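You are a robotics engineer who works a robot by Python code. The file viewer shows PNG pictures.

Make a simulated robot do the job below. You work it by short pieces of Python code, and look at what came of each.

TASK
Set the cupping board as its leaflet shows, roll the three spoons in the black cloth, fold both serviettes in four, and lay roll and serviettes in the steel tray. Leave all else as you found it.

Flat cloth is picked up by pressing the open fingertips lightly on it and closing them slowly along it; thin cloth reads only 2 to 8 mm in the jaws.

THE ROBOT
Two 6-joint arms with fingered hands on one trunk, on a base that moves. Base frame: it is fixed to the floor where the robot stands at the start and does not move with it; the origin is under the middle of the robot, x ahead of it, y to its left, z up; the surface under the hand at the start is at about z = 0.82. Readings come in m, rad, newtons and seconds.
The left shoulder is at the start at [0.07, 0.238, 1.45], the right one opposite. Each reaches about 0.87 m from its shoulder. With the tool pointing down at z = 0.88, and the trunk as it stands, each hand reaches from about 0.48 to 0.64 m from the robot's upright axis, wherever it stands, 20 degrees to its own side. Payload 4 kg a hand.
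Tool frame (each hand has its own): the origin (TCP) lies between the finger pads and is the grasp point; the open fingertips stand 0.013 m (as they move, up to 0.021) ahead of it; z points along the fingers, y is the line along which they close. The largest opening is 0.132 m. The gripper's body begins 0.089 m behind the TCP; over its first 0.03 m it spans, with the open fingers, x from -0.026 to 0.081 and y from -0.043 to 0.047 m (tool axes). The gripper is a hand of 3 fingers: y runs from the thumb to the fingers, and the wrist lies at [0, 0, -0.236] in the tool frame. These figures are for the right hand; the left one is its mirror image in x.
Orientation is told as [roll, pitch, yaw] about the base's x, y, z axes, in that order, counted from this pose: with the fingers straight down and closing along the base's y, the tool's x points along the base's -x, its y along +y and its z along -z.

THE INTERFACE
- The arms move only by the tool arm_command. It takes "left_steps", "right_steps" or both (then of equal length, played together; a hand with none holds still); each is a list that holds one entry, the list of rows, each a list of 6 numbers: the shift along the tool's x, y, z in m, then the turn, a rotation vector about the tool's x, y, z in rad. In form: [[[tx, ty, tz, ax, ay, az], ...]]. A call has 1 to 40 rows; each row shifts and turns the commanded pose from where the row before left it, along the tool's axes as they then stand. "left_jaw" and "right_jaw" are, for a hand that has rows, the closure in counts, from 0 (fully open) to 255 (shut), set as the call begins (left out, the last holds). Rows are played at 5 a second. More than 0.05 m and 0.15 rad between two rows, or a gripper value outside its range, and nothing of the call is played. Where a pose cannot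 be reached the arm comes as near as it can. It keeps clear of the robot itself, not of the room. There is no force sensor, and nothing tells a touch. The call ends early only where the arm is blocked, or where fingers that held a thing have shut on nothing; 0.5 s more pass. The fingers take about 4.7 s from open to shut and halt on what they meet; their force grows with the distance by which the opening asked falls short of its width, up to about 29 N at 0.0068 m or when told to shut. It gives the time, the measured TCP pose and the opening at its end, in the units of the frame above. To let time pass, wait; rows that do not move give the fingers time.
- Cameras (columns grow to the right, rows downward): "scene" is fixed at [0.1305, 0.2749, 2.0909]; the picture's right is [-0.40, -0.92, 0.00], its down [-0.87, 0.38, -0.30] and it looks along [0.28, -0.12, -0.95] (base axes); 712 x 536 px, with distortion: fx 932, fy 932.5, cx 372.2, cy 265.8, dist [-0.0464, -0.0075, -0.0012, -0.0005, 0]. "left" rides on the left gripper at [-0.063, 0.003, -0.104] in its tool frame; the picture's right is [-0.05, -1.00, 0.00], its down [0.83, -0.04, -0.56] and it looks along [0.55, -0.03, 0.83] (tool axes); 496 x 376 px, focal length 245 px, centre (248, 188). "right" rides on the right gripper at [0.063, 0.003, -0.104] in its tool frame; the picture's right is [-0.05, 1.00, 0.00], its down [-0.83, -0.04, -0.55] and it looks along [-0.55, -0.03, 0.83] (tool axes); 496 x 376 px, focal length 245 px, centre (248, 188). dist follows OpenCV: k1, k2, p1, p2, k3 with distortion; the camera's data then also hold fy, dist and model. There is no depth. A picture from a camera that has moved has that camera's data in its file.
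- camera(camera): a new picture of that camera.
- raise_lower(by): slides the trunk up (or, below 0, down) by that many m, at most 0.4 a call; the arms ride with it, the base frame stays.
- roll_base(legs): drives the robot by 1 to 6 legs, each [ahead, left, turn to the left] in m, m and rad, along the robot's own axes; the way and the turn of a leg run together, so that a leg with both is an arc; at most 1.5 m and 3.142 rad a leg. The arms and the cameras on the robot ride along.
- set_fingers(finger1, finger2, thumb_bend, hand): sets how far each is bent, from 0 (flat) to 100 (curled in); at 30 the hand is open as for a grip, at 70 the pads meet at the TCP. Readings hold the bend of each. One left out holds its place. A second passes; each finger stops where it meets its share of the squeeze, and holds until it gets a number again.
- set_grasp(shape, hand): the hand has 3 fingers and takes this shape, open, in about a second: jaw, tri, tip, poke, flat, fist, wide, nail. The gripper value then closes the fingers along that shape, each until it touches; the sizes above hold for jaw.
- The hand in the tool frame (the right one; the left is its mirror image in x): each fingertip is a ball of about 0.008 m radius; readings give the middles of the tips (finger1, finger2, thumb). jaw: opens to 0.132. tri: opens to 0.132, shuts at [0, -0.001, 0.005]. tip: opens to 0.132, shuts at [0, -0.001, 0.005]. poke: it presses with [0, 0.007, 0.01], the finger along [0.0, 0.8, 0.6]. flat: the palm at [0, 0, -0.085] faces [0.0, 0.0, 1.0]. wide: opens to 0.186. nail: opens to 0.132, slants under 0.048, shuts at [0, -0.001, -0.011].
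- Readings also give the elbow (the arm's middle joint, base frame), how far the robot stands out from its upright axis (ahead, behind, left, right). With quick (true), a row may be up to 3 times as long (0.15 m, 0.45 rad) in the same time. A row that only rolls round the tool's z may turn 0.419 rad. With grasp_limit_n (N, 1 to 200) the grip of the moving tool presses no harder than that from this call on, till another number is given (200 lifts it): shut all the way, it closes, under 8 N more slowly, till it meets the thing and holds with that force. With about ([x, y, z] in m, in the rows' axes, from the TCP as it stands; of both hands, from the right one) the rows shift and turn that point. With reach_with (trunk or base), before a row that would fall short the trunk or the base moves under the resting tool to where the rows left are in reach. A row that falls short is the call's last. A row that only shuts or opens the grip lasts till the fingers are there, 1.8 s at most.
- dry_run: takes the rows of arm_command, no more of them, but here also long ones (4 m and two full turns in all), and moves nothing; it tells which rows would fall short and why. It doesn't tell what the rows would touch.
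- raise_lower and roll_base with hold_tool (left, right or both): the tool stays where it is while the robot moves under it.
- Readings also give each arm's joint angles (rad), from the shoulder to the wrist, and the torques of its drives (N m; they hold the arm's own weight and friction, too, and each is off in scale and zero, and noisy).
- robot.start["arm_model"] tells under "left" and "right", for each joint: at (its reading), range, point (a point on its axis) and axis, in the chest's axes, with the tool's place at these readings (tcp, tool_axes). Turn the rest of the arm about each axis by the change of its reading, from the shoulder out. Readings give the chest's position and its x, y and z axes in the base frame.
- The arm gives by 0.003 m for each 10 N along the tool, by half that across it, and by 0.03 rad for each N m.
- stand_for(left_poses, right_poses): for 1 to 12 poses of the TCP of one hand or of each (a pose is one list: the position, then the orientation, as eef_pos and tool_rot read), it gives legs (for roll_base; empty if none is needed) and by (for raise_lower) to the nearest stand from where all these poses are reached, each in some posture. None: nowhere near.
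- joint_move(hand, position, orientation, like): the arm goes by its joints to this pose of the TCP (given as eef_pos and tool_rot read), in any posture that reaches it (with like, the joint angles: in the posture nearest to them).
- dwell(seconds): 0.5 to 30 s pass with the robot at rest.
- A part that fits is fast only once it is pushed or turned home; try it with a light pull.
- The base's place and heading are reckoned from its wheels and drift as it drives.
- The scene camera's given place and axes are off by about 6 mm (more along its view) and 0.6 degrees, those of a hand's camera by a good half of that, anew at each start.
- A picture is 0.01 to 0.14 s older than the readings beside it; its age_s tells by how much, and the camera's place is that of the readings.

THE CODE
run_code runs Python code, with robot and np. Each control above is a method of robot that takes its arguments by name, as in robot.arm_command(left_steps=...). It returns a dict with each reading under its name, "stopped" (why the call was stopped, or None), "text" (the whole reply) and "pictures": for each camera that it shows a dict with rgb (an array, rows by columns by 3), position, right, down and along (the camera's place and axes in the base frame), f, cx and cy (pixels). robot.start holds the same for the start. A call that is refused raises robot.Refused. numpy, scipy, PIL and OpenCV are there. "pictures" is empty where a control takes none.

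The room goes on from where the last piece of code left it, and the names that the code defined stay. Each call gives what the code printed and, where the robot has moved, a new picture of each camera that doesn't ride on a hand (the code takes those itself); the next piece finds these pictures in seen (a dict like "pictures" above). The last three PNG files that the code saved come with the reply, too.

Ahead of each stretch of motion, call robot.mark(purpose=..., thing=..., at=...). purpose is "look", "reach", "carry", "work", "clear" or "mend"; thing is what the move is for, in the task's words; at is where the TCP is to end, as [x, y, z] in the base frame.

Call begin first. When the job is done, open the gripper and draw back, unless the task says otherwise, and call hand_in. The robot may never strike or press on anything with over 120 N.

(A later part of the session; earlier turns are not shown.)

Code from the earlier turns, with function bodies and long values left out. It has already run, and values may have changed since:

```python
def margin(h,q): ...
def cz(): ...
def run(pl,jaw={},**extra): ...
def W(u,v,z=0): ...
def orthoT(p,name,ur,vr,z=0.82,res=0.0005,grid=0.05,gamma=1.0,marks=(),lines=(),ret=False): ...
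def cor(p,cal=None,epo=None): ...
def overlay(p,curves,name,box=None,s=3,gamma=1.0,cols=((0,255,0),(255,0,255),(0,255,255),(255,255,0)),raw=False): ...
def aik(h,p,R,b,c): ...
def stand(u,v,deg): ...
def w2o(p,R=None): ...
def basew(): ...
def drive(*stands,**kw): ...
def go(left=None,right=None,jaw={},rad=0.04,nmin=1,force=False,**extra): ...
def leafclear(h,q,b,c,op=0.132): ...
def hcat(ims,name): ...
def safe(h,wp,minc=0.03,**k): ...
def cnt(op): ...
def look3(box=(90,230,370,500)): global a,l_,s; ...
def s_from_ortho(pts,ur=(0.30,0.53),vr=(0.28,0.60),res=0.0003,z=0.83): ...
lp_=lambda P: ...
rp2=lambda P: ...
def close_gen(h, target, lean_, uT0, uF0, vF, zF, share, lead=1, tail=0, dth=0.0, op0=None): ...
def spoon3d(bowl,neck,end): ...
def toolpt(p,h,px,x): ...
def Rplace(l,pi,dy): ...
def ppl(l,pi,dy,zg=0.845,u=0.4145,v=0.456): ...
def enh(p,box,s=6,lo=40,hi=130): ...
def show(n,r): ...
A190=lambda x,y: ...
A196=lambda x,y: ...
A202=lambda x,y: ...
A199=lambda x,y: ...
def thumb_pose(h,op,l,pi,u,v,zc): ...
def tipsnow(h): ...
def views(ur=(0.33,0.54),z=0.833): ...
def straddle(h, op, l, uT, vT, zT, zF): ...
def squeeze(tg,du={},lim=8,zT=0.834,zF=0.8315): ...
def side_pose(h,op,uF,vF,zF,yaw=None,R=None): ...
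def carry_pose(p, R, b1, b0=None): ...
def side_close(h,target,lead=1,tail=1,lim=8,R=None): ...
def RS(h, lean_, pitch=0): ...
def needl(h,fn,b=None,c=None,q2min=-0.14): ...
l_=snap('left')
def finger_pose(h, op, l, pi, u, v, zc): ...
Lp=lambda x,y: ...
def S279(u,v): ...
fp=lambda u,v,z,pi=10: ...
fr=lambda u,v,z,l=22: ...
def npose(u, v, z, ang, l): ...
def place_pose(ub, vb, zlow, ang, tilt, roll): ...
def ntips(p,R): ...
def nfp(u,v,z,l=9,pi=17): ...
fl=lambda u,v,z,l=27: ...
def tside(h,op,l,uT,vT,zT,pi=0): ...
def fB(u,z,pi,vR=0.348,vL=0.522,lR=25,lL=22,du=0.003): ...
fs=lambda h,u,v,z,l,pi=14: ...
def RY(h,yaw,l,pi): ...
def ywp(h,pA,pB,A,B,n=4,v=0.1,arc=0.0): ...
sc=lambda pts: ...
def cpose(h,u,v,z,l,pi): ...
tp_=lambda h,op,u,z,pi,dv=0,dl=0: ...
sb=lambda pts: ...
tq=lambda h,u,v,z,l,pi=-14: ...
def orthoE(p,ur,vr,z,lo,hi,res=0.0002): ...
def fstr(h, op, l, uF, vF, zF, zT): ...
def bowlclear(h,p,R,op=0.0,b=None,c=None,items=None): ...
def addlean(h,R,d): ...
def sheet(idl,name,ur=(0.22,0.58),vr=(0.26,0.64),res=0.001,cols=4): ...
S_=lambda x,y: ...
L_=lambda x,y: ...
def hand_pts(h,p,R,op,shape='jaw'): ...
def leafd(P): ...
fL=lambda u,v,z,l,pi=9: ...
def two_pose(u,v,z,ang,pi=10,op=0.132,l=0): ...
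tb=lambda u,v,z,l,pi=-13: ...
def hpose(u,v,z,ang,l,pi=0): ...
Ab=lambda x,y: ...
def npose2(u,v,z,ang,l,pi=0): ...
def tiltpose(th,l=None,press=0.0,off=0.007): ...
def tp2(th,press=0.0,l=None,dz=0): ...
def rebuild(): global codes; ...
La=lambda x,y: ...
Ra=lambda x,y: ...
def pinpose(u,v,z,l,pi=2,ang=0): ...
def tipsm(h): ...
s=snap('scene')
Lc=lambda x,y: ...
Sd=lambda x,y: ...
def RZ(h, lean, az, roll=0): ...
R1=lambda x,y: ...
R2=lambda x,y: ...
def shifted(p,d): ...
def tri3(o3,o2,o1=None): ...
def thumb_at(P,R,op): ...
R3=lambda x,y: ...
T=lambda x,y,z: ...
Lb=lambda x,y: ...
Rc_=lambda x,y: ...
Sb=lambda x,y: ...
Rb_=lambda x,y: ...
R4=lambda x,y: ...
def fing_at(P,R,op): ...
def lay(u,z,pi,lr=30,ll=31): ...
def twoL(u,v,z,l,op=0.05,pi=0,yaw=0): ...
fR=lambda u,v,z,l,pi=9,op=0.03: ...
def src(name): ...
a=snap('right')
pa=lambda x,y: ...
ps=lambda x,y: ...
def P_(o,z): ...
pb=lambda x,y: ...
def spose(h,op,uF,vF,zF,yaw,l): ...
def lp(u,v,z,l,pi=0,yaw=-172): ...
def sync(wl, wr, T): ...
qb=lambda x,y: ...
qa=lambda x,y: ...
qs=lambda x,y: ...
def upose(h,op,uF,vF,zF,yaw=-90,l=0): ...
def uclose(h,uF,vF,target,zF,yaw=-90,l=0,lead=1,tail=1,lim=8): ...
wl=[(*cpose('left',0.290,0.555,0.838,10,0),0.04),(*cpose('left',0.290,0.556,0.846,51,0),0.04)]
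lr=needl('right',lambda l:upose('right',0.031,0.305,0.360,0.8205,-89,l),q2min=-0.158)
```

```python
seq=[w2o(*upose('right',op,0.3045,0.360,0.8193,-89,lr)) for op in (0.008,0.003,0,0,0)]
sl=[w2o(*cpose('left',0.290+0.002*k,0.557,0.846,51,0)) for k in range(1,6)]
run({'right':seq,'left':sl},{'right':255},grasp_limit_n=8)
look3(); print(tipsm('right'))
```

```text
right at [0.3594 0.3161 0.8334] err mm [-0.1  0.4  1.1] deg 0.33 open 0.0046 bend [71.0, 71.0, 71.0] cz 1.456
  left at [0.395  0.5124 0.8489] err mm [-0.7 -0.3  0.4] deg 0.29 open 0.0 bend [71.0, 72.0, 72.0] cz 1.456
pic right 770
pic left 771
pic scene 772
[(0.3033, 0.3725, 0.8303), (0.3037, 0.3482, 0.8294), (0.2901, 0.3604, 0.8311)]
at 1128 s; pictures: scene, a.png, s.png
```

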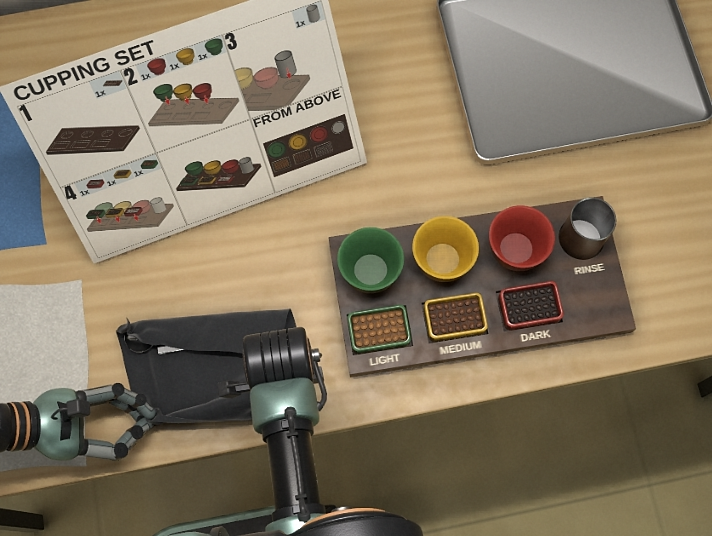

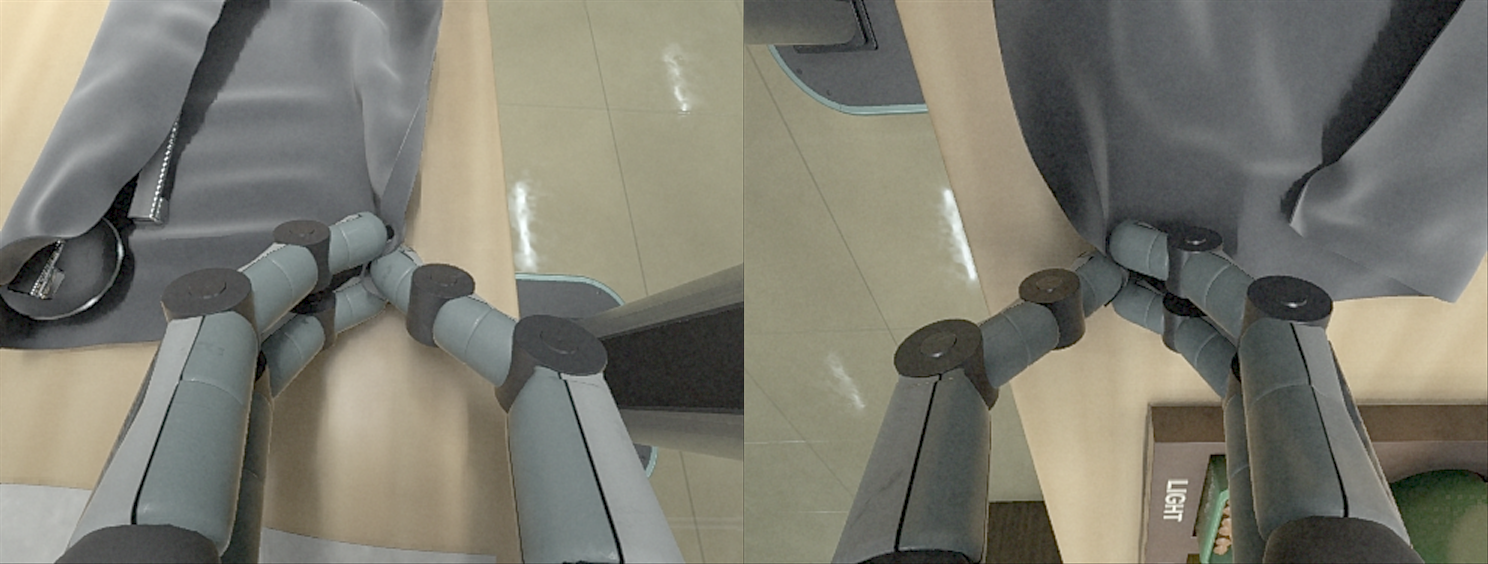

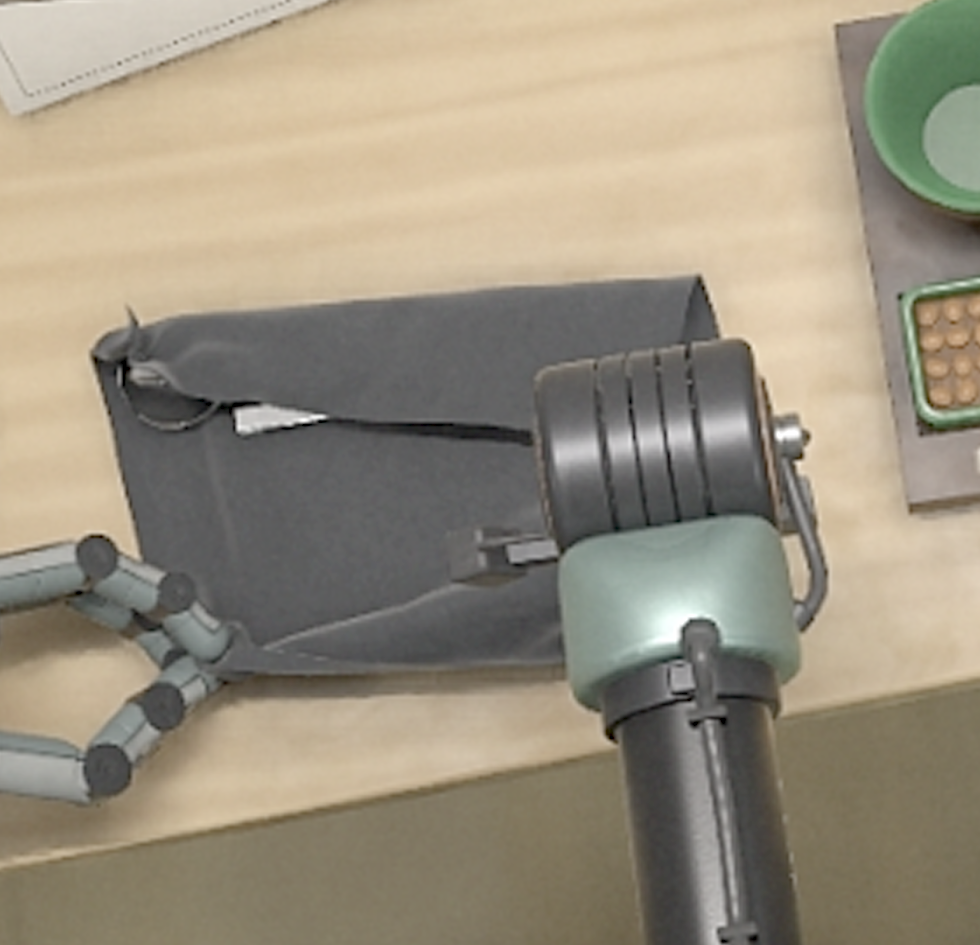

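```python
KL=[(0.312,0.558,0.868,0),(0.340,0.560,0.902,0),(0.385,0.560,0.922,-3),(0.430,0.558,0.915,-8),(0.466,0.555,0.888,-15),(0.484,0.553,0.856,-22)]
KR=[(0.305,0.360,0.852,0),(0.325,0.360,0.877,0),(0.358,0.359,0.892,2),(0.395,0.357,0.888,5),(0.424,0.355,0.868,8),(0.440,0.354,0.846,10)]
WL=[];WR=[]
for (u,v,z,pi),(ur,vr,zr,pr_) in zip(KL,KR):
    l=needl('left',lambda l:cpose('left',u,v,z,l,pi),q2min=-0.13); lr_=needl('right',lambda l:cpose('right',ur,vr,zr,l,pr_),q2min=-0.13)
    p,R=cpose('left',u,v,z,l,pi); q=aik('left',p,R,basew(),cz())
    print(l,lr_,leafclear('left',q,basew(),cz(),0.02),round(leafd(hand_pts('left',p,R,0.02))-0.011,3),margin('left',q).min().round(2))
    WL.append((u,v,z,l+1,pi)); WR.append((ur,vr,zr,lr_+1,pr_))
```

```text
48.5 3.5 (0.162, 'f1') 0.183 0.05
48.5 3.5 (0.153, 'f1') 0.173 0.05
48.0 2.5 (0.126, 'f1') 0.145 0.05
47.0 0.0 (0.09, 'f1') 0.107 0.05
45.5 0.0 (0.056, 'f1') 0.069 0.05
44.5 0.0 (0.035, 'f1') 0.042 0.05
at 1128 s; pictures: none, as the robot has not moved
```

```python
wl,wr=sync([cpose('left',*k) for k in WL[:5]],[cpose('right',*k) for k in WR[:5]],[0.7,0.8,0.9,0.9,0.9])
robot.mark(purpose='work',thing='black cloth, near flap over the spoons',at=[float(x) for x in w2o(cpose('right',*WR[-1])[0])])
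go(left=wl,right=wr,rad=0.01)
look3(); print(tipsm('left'),tipsm('right'))
```

```text
left at [0.5585 0.4837 0.8905] err mm [ 0.1  0.2 -0.2] deg 0.14 open 0.0 bend [71.0, 72.0, 71.0] cz 1.456
  right at [0.4845 0.29   0.8722] err mm [-0.5  0.1  0.2] deg 0.37 open 0.0044 bend [71.0, 71.0, 71.0] cz 1.456
pic right 773
pic left 774
pic scene 775
[(0.471, 0.5459, 0.8976), (0.4717, 0.5637, 0.8803), (0.461, 0.5561, 0.8872)] [(0.4307, 0.3671, 0.8682), (0.43, 0.3436, 0.8675), (0.4175, 0.3553, 0.8708)]
at 1133 s; pictures: scene, a.png, s.png
```

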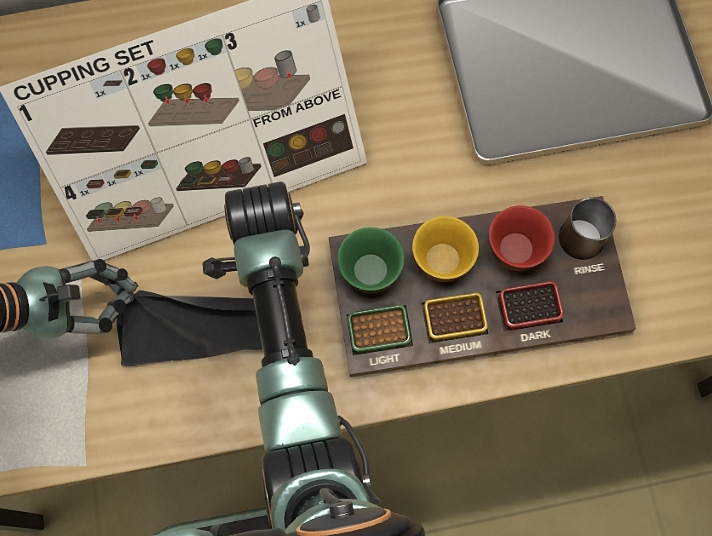

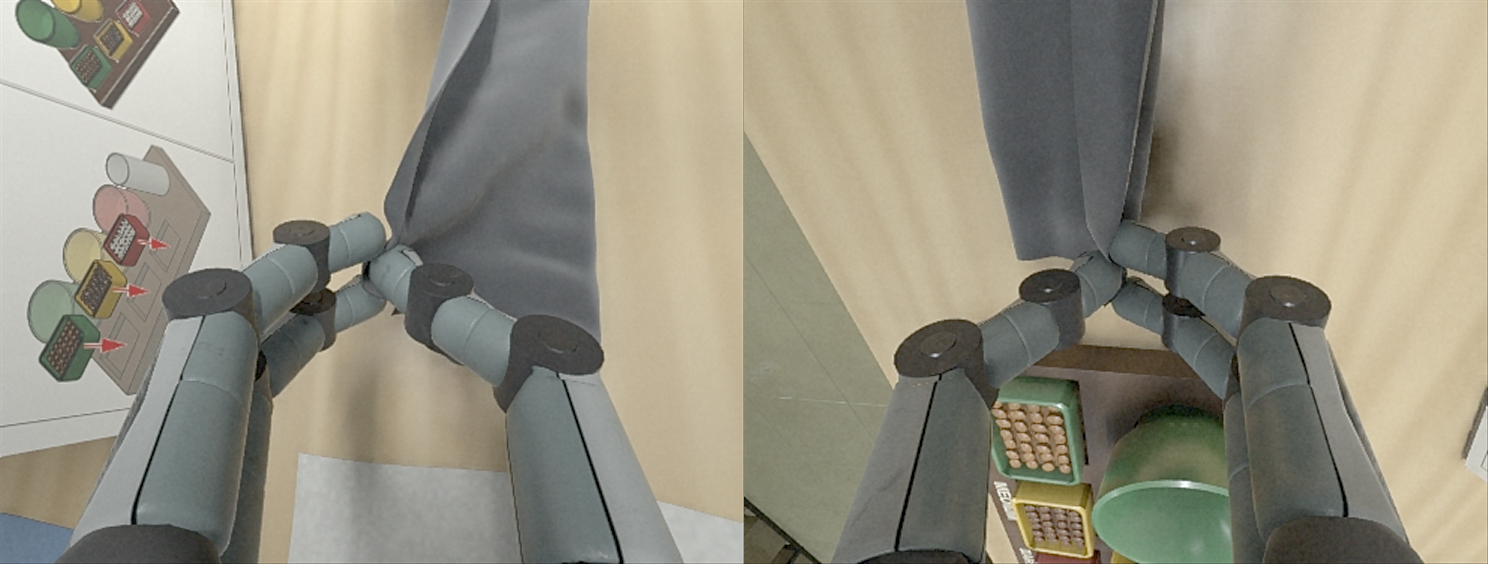

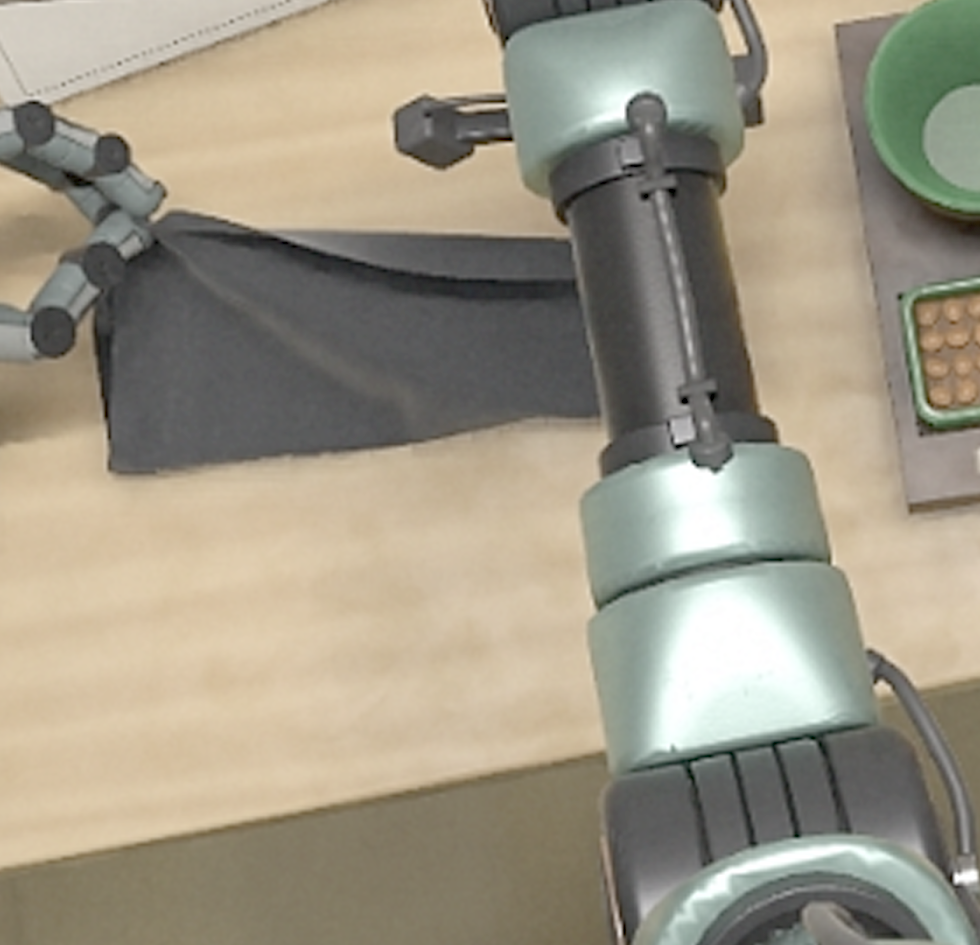

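```python
wl,wr=sync([cpose('left',0.484,0.553,0.862,45.5,-20),cpose('left',0.491,0.553,0.846,45.5,-24)],[cpose('right',0.440,0.354,0.852,1,10),cpose('right',0.447,0.354,0.840,1,14)],[0.8,0.6])
safe('left',wl,minc=0.02,op=0.02,rad=0.005); print(bowlclear('right',*wr[-1][:2],0.03))
go(left=wl,right=wr,rad=0.005)
look3(); print(tipsm('left'),tipsm('right'));orthoT(cor(s),'b.png',(0.34,0.54),(0.30,0.62),z=0.835,res=0.00025,grid=0.01,gamma=0.45)
```

```text
left rows 8 margin 0.05 leaflet (0.027, 'f1', [0.49, 0.556])
(0.052, 'hand')
  left at [0.5822 0.4772 0.8483] err mm [-0.1 -0.3 -0.3] deg 0.35 open 0.0 bend [71.0, 72.0, 71.0] cz 1.4559
  right at [0.5083 0.2859 0.8435] err mm [ 0.4  0.8 -0.4] deg 0.10 open 0.0044 bend [71.0, 71.0, 71.0] cz 1.4559
pic right 776
pic left 777
pic scene 778
[(0.4944, 0.5433, 0.856), (0.4975, 0.5614, 0.8392), (0.486, 0.5536, 0.8443)] [(0.4544, 0.3669, 0.8388), (0.4536, 0.3434, 0.8383), (0.4415, 0.3551, 0.8428)]
at 1135 s; pictures: scene, a.png, s.png, b.png
```

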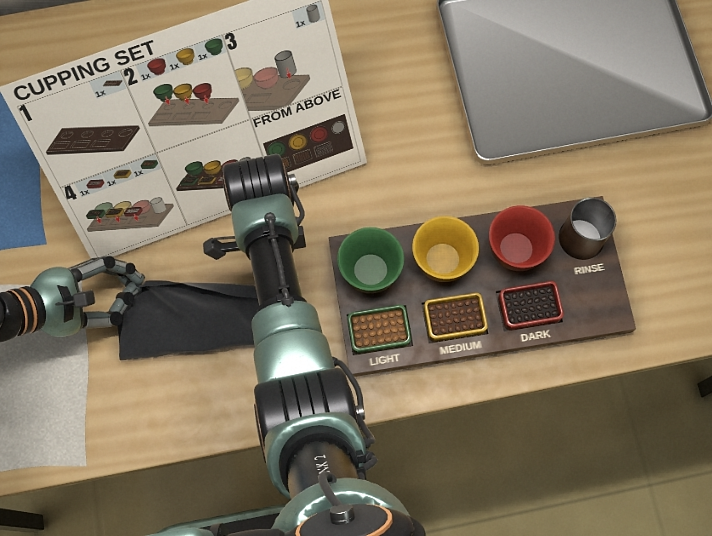

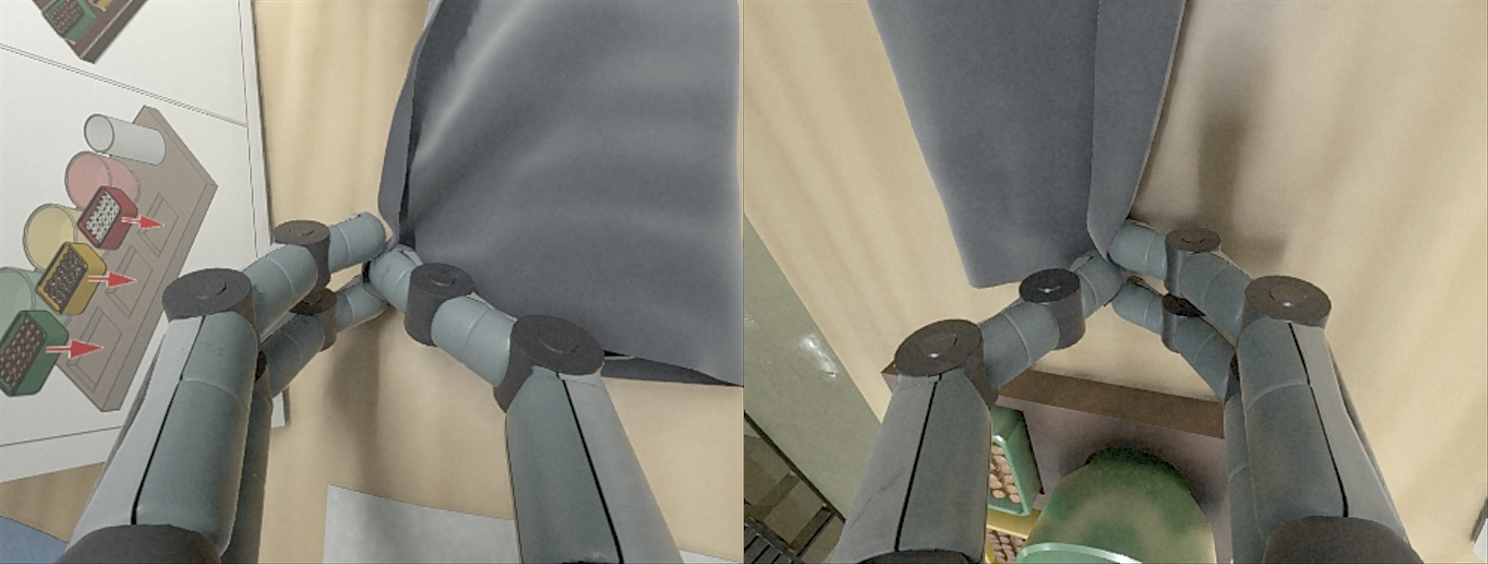

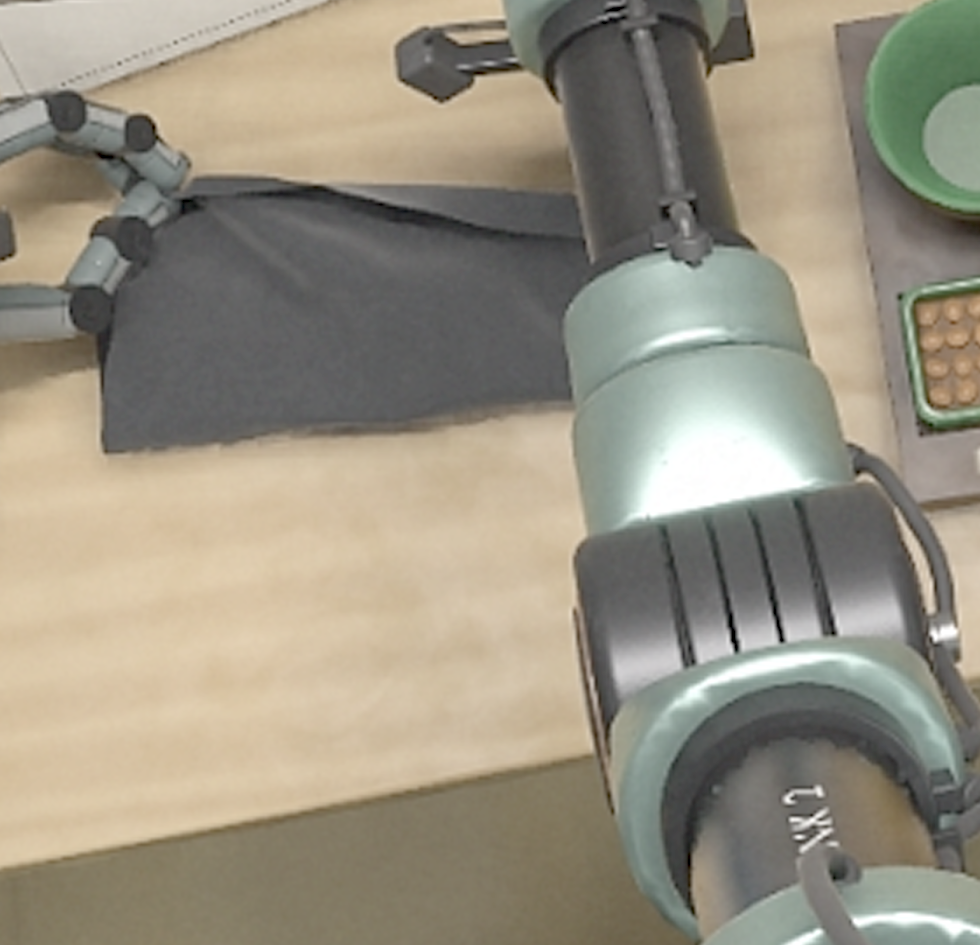

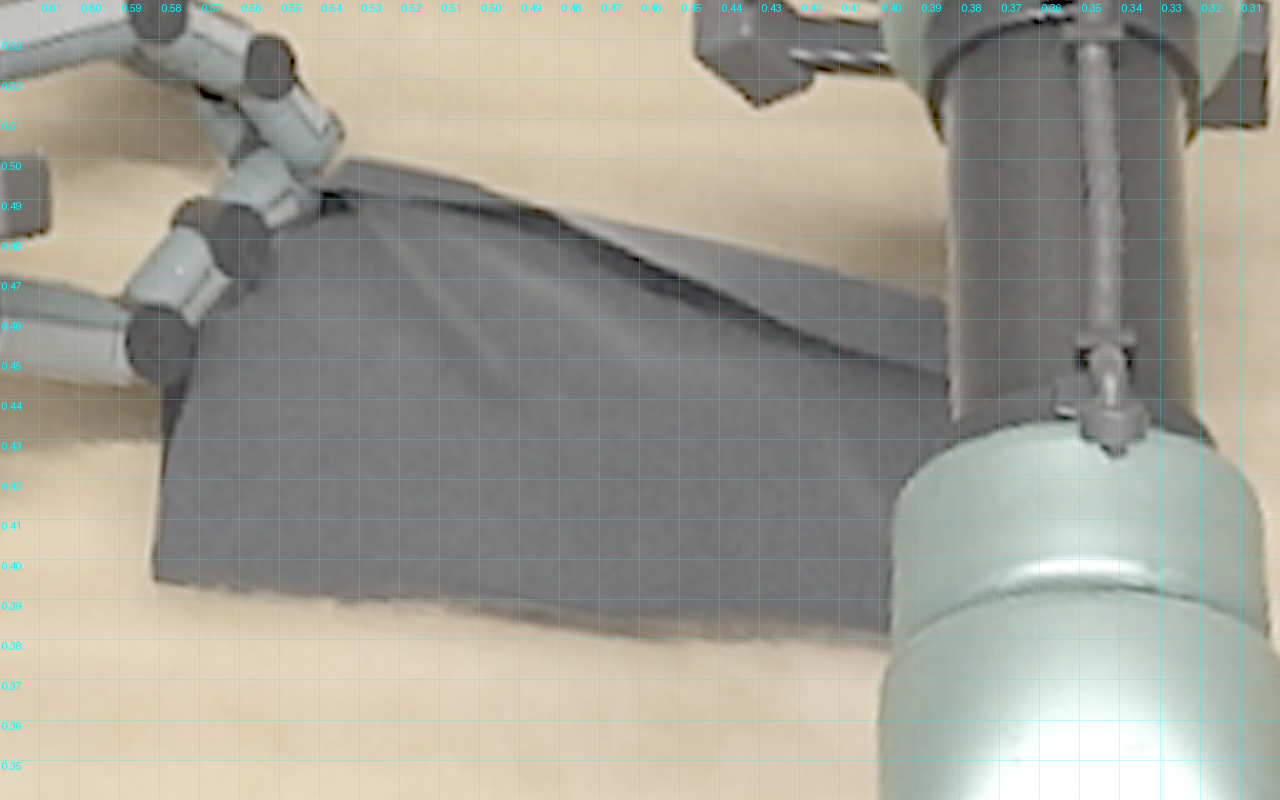

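```python
robot.mark(purpose='clear',thing='black cloth, near flap',at=[float(x) for x in w2o(W(0.50,0.354,0.85))])
sl=[w2o(*cpose('left',0.491,0.553,0.846,45.5,-24))]*5
sr=[w2o(*thumb_pose('right',op,1,pi,0.4405+0.001*k,0.356,0.8415-0.001*k)) for k,(op,pi) in enumerate(((0.008,12),(0.014,8),(0.019,4),(0.024,0),(0.024,-3)))]
run({'left':sl,'right':sr},{'left':cnt(0.018),'right':cnt(0.024)})
look3(); print(tipsm('left'),tipsm('right'))
```

```text
left at [0.5818 0.4773 0.8486] err mm [-0.5 -0.2  0. ] deg 0.26 open 0.0178 bend [64.0, 64.0, 65.0] cz 1.4559
  right at [0.5259 0.2849 0.8426] err mm [ 0.6  0.6 -0.2] deg 0.28 open 0.0229 bend [63.0, 63.0, 63.0] cz 1.4559
pic right 779
pic left 780
pic scene 781
[(0.5028, 0.544, 0.8598), (0.5106, 0.5602, 0.8445), (0.4732, 0.5531, 0.8384)] [(0.4855, 0.3692, 0.8394), (0.4851, 0.3445, 0.8369), (0.4458, 0.3567, 0.8377)]
at 1137 s; pictures: scene, a.png, s.png
```

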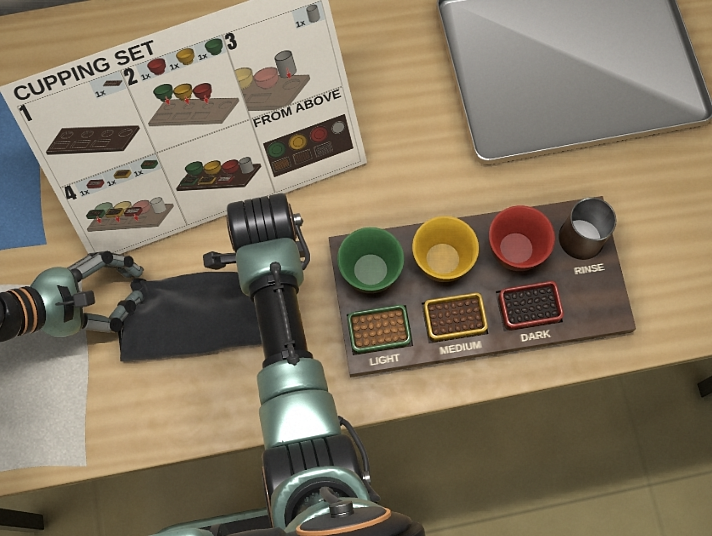

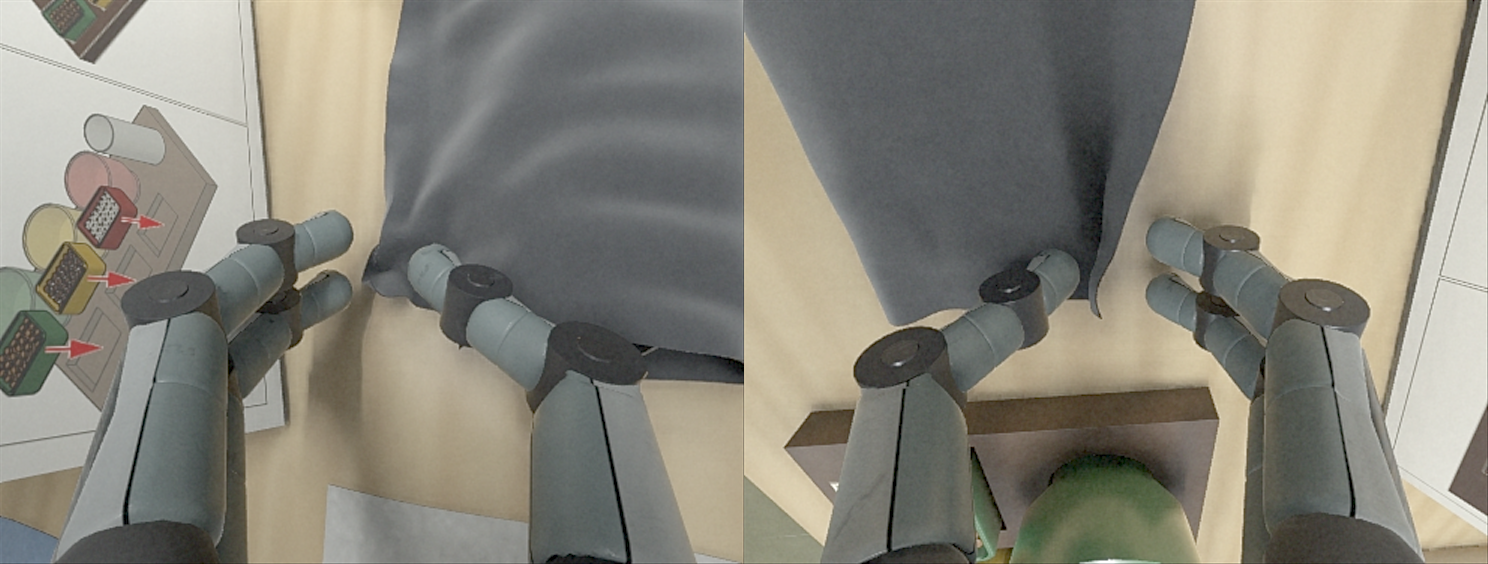

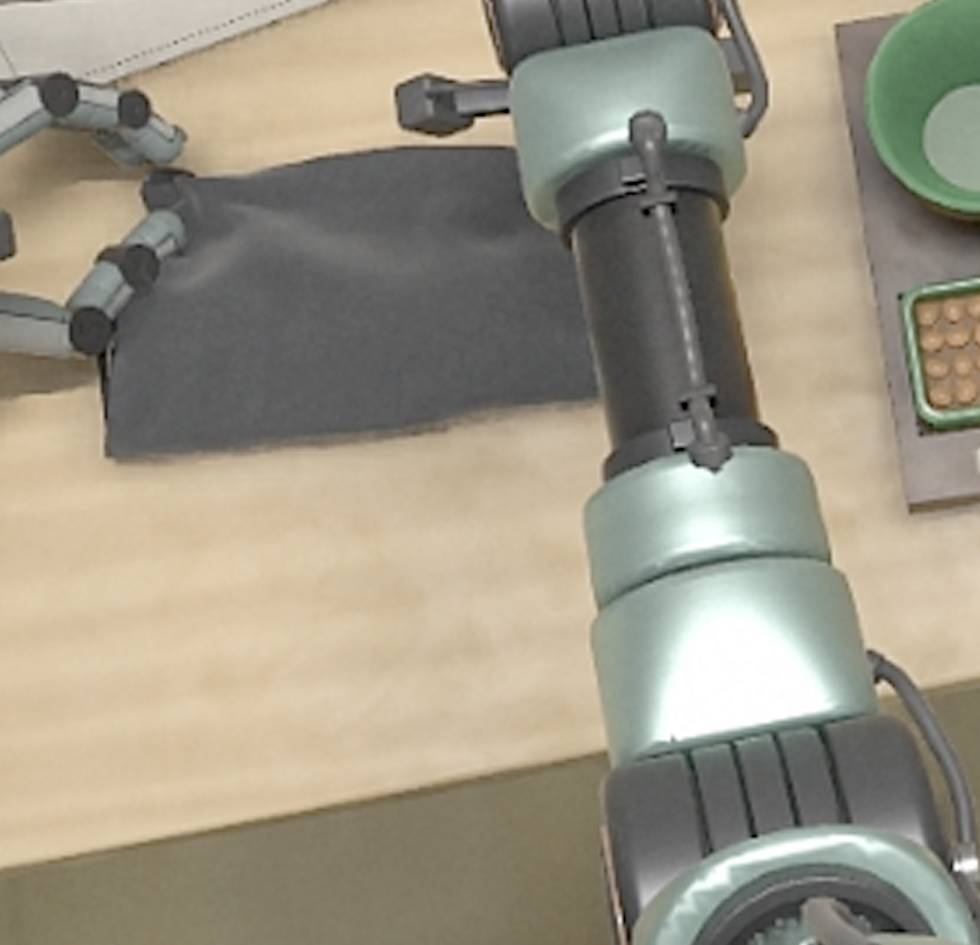

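```python
bM=stand(-0.02,0.465,0)
print([needl(h,lambda l:cpose(h,u,v,z,l,-4),b=bM,q2min=-0.135) for h,u,v,z in (('left',0.422,0.553,0.836),('right',0.40,0.378,0.836),('left',0.39,0.553,0.91),('right',0.38,0.378,0.91))])
wr=[(*thumb_pose('right',0.024,1,-5,0.466,0.356,0.8345),0.04),(*thumb_pose('right',0.024,3,-5,0.470,0.356,0.855),0.06),(*cpose('right',0.402,0.372,0.895,27,-4),0.1)]
wl=[(*cpose('left',0.486,0.556,0.872,46,-20),0.05),(*cpose('left',0.424,0.560,0.895,47,-4),0.08)]
safe('left',wl,minc=0.02,op=0.02,rad=0.008); safe('right',wr,op=0.03,rad=0.008)
go(left=wl,right=wr,rad=0.008)
robot.mark(purpose='reach',thing='roll (both ends)',at=[float(x) for x in w2o(W(0.40,0.378,0.836))])
drive(bM,hold_tool='both')
go(left=[(*cpose('left',0.424,0.560,0.885,27,-4),0.03)],right=[(*cpose('right',0.402,0.372,0.885,27,-4),0.03)],jaw={'left':cnt(0.062),'right':cnt(0.062)},nmin=8)
look3(); orthoT(cor(s),'b.png',(0.34,0.54),(0.30,0.62),z=0.83,res=0.00025,grid=0.01,gamma=0.45)
```

```text
[23.0, 24.0, 27.0, 27.5]
left rows 8 margin 0.06 leaflet (0.03, 'f1', [0.488, 0.557])
right rows 10 margin 0.09 leaflet (0.053, 'f1', [0.487, 0.356])
  left at [0.5181 0.4952 0.8978] err mm [-0.2 -0.1  0.1] deg 0.30 open 0.0178 bend [64.0, 64.0, 65.0] cz 1.4559
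  right at [0.4658 0.3095 0.8985] err mm [ 0.8  0.8 -0.1] deg 0.26 open 0.0229 bend [63.0, 63.0, 63.0] cz 1.4559
legs [[ 0.006 -0.08  -0.009]] stopped None now [-0.021   0.4657] deg -0.0 ep 35 t 1142.0
  left at [0.5181 0.494  0.8889] err mm [ 0.1 -0.2  0.3] deg 0.09 open 0.0618 bend [51.0, 51.0, 51.0] cz 1.4559
  right at [0.4647 0.3083 0.8888] err mm [-0.3 -0.4  0.2] deg 0.21 open 0.0616 bend [51.0, 51.0, 51.0] cz 1.4559
pic right 782
pic left 783
pic scene 784
at 1144 s; pictures: scene, a.png, s.png, b.png
```

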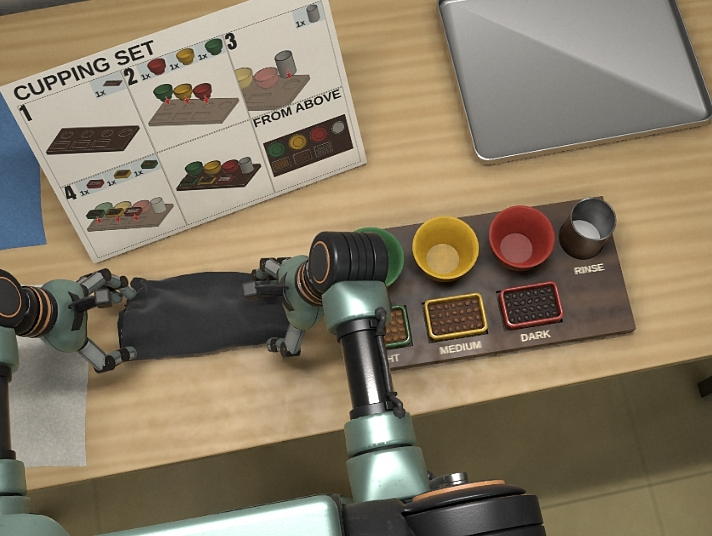

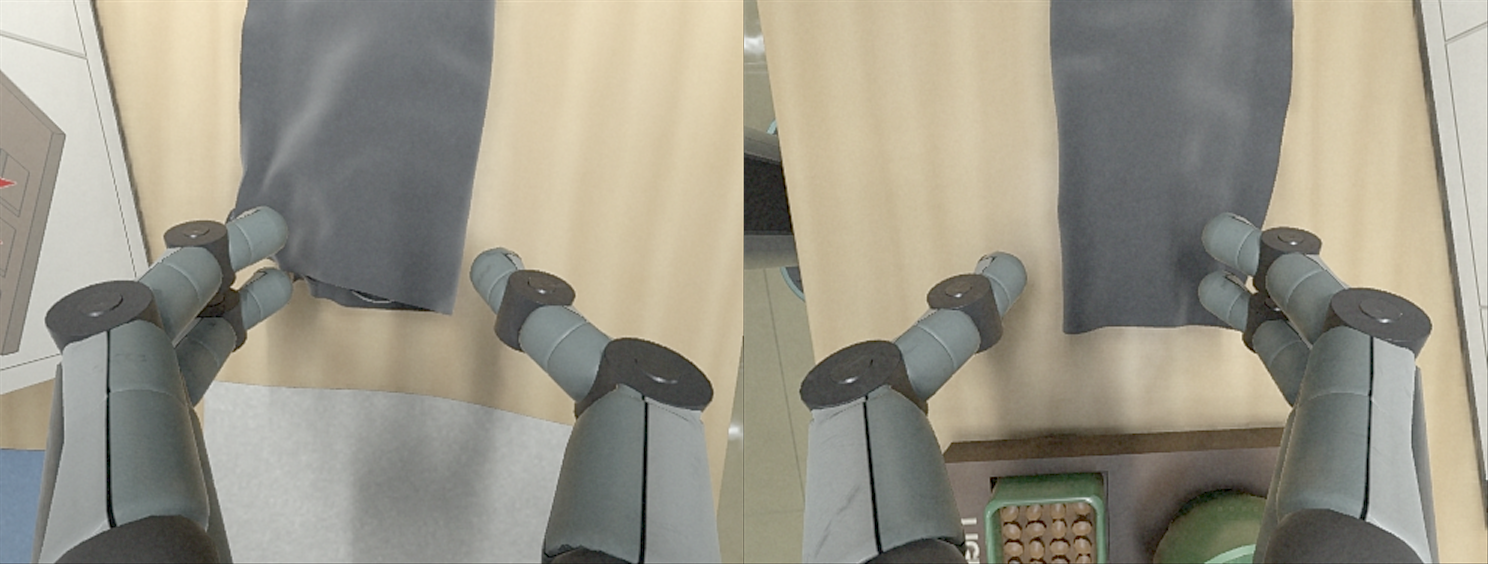

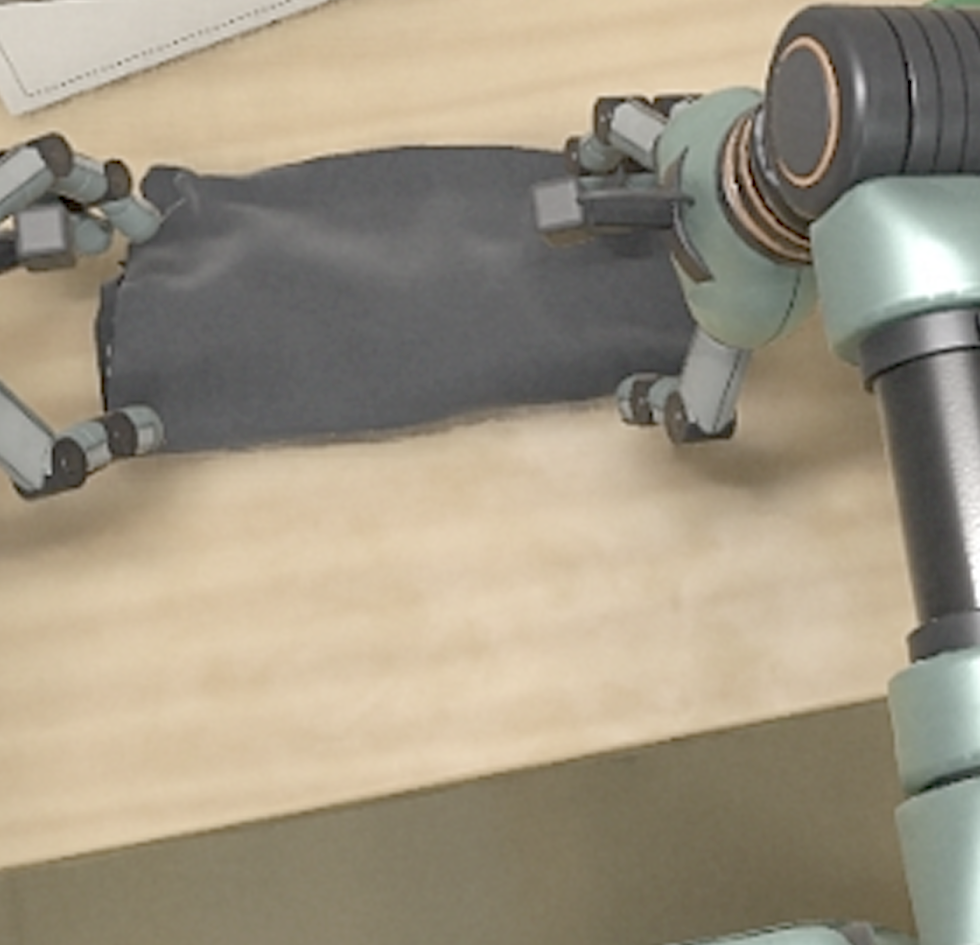

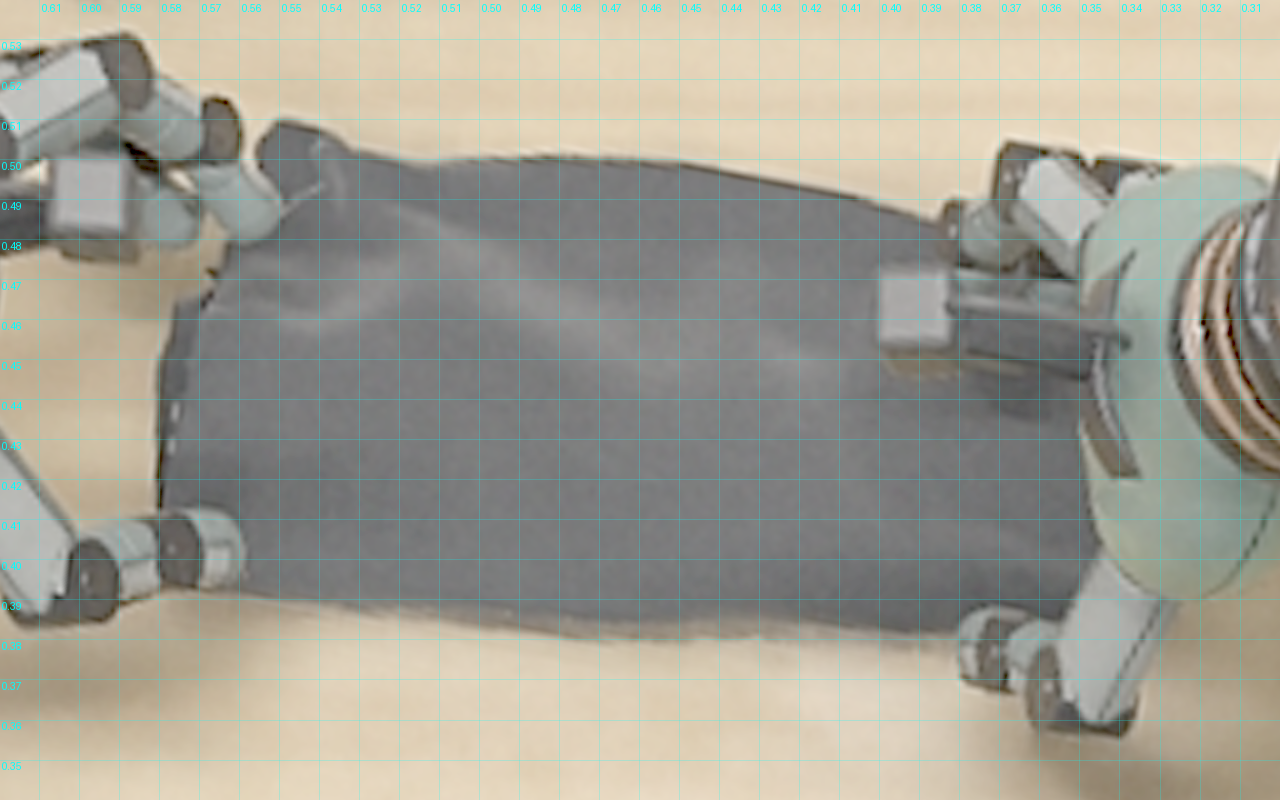

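```python
i0=orthoT(cor(l_),None,(0.36,0.53),(0.48,0.61),z=0.83,res=0.00018,grid=0.01,gamma=0.42)
i1=orthoT(cor(a),None,(0.36,0.53),(0.32,0.45),z=0.83,res=0.00018,grid=0.01,gamma=0.42)
hcat([i0,i1],'a.png')
overlay(l_,[],'b.png',box=(170,160,320,225),s=9,gamma=0.42)
overlay(s,[],'s.png',box=(105,270,175,370),s=9,gamma=0.45)
```

```text
at 1144 s; pictures: a.png, b.png, s.png
```

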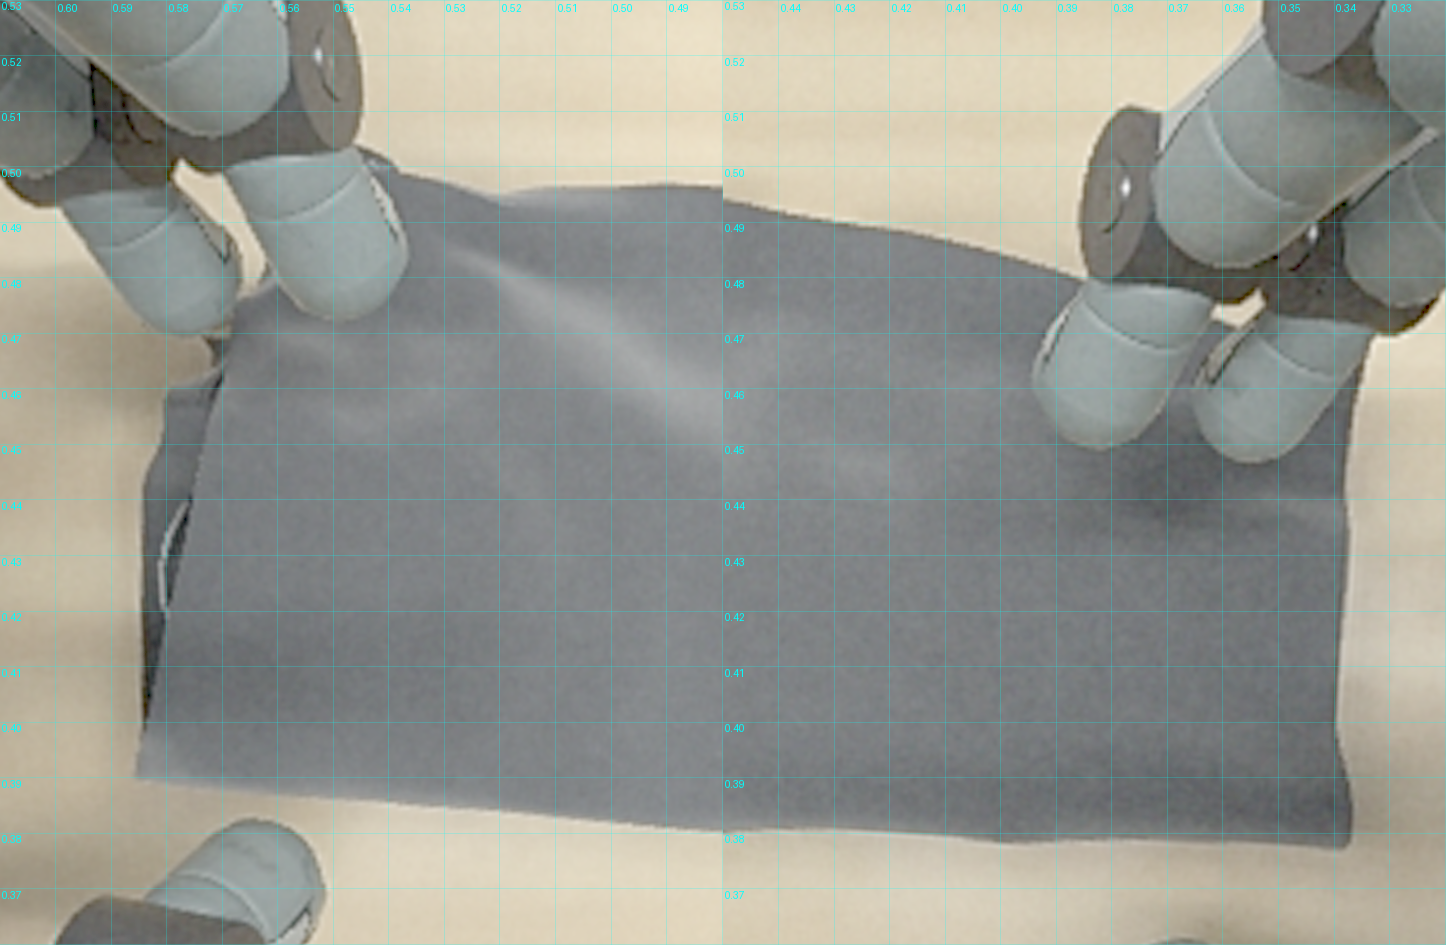

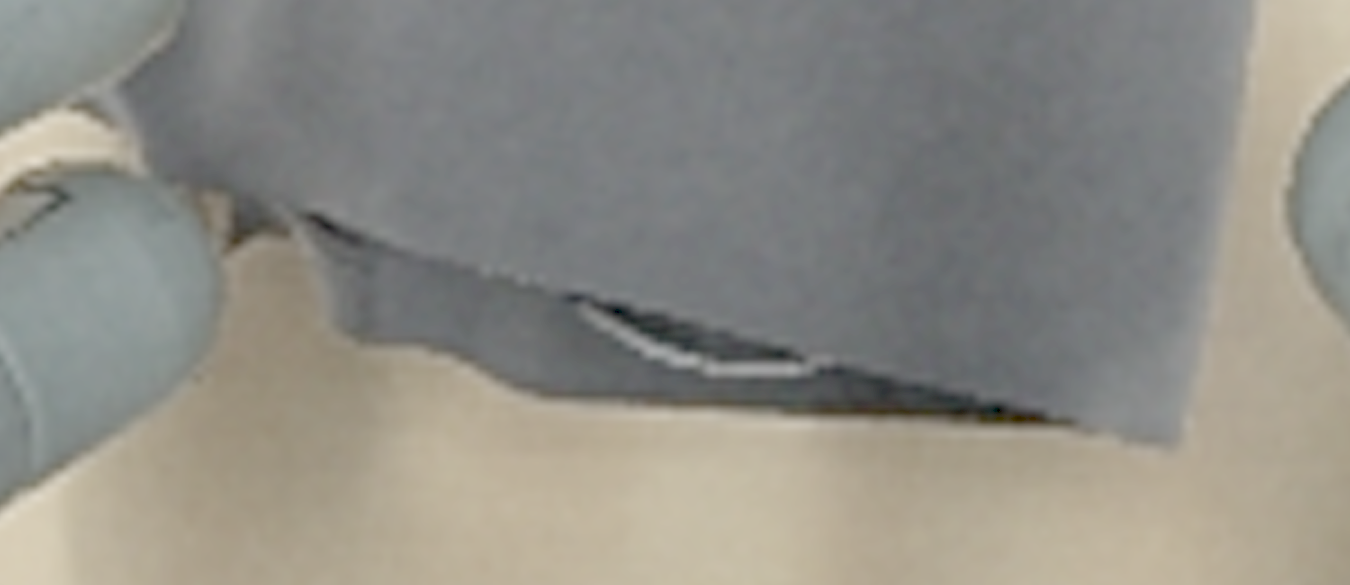

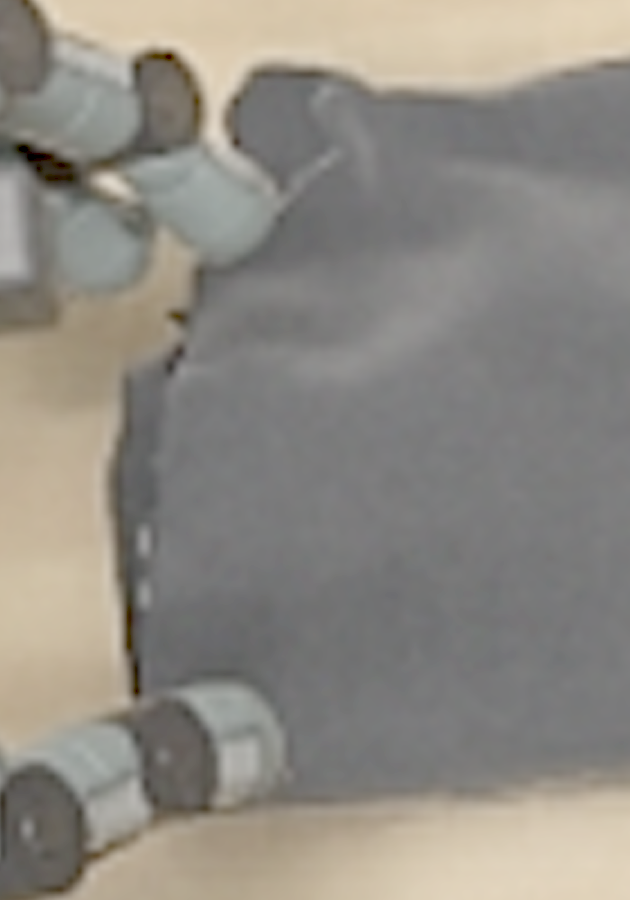

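```python
def gpose(h,op,uc,vT,zT,zF,l):
    # grip across the roll: middle at uc, thumb at (vT,zT), outer finger at zF
    return straddle(h,op,l,uc-op/2-0.009,vT,zT,zF)
GL=dict(uc=0.426,vT=0.557,l=26); GR=dict(uc=0.405,vT=0.380,l=26)
wl=[(*gpose('left',0.078,zT=0.848,zF=0.849,**GL),0.05),(*gpose('left',0.078,zT=0.8300,zF=0.8315,**GL),0.02)]
wr=[(*gpose('right',0.064,zT=0.848,zF=0.849,**GR),0.05),(*gpose('right',0.064,zT=0.8295,zF=0.8302,**GR),0.02)]
safe('left',wl,minc=0.02,op=0.078,rad=0.005); safe('right',wr,op=0.064,rad=0.005); print(bowlclear('right',*wr[-1][:2],0.064))
go(left=wl,right=wr,jaw={'left':cnt(0.078),'right':cnt(0.064)},rad=0.005,grasp_limit_n=5)
look3(); print(tipsm('left'),tipsm('right'))
```

```text
left rows 8 margin 0.08 leaflet (0.055, 'f1', [0.426, 0.559])
right rows 8 margin 0.06 leaflet (0.114, 'f1', [0.405, 0.378])
(0.041, 'hand')
  left at [0.5188 0.4905 0.8387] err mm [-0.5 -0.4  1.2] deg 0.24 open 0.0772 bend [47.0, 47.0, 47.0] cz 1.4561
  right at [0.4691 0.316  0.8381] err mm [ 0.  -0.1  1.5] deg 0.17 open 0.0634 bend [51.0, 51.0, 50.0] cz 1.4561
pic right 785
pic left 786
pic scene 787
[(0.4708, 0.5452, 0.8429), (0.4723, 0.5668, 0.8311), (0.3781, 0.5564, 0.8313)] [(0.4437, 0.3908, 0.8431), (0.4446, 0.3699, 0.8296), (0.3645, 0.3798, 0.8304)]
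at 1146 s; pictures: scene, a.png, s.png
```

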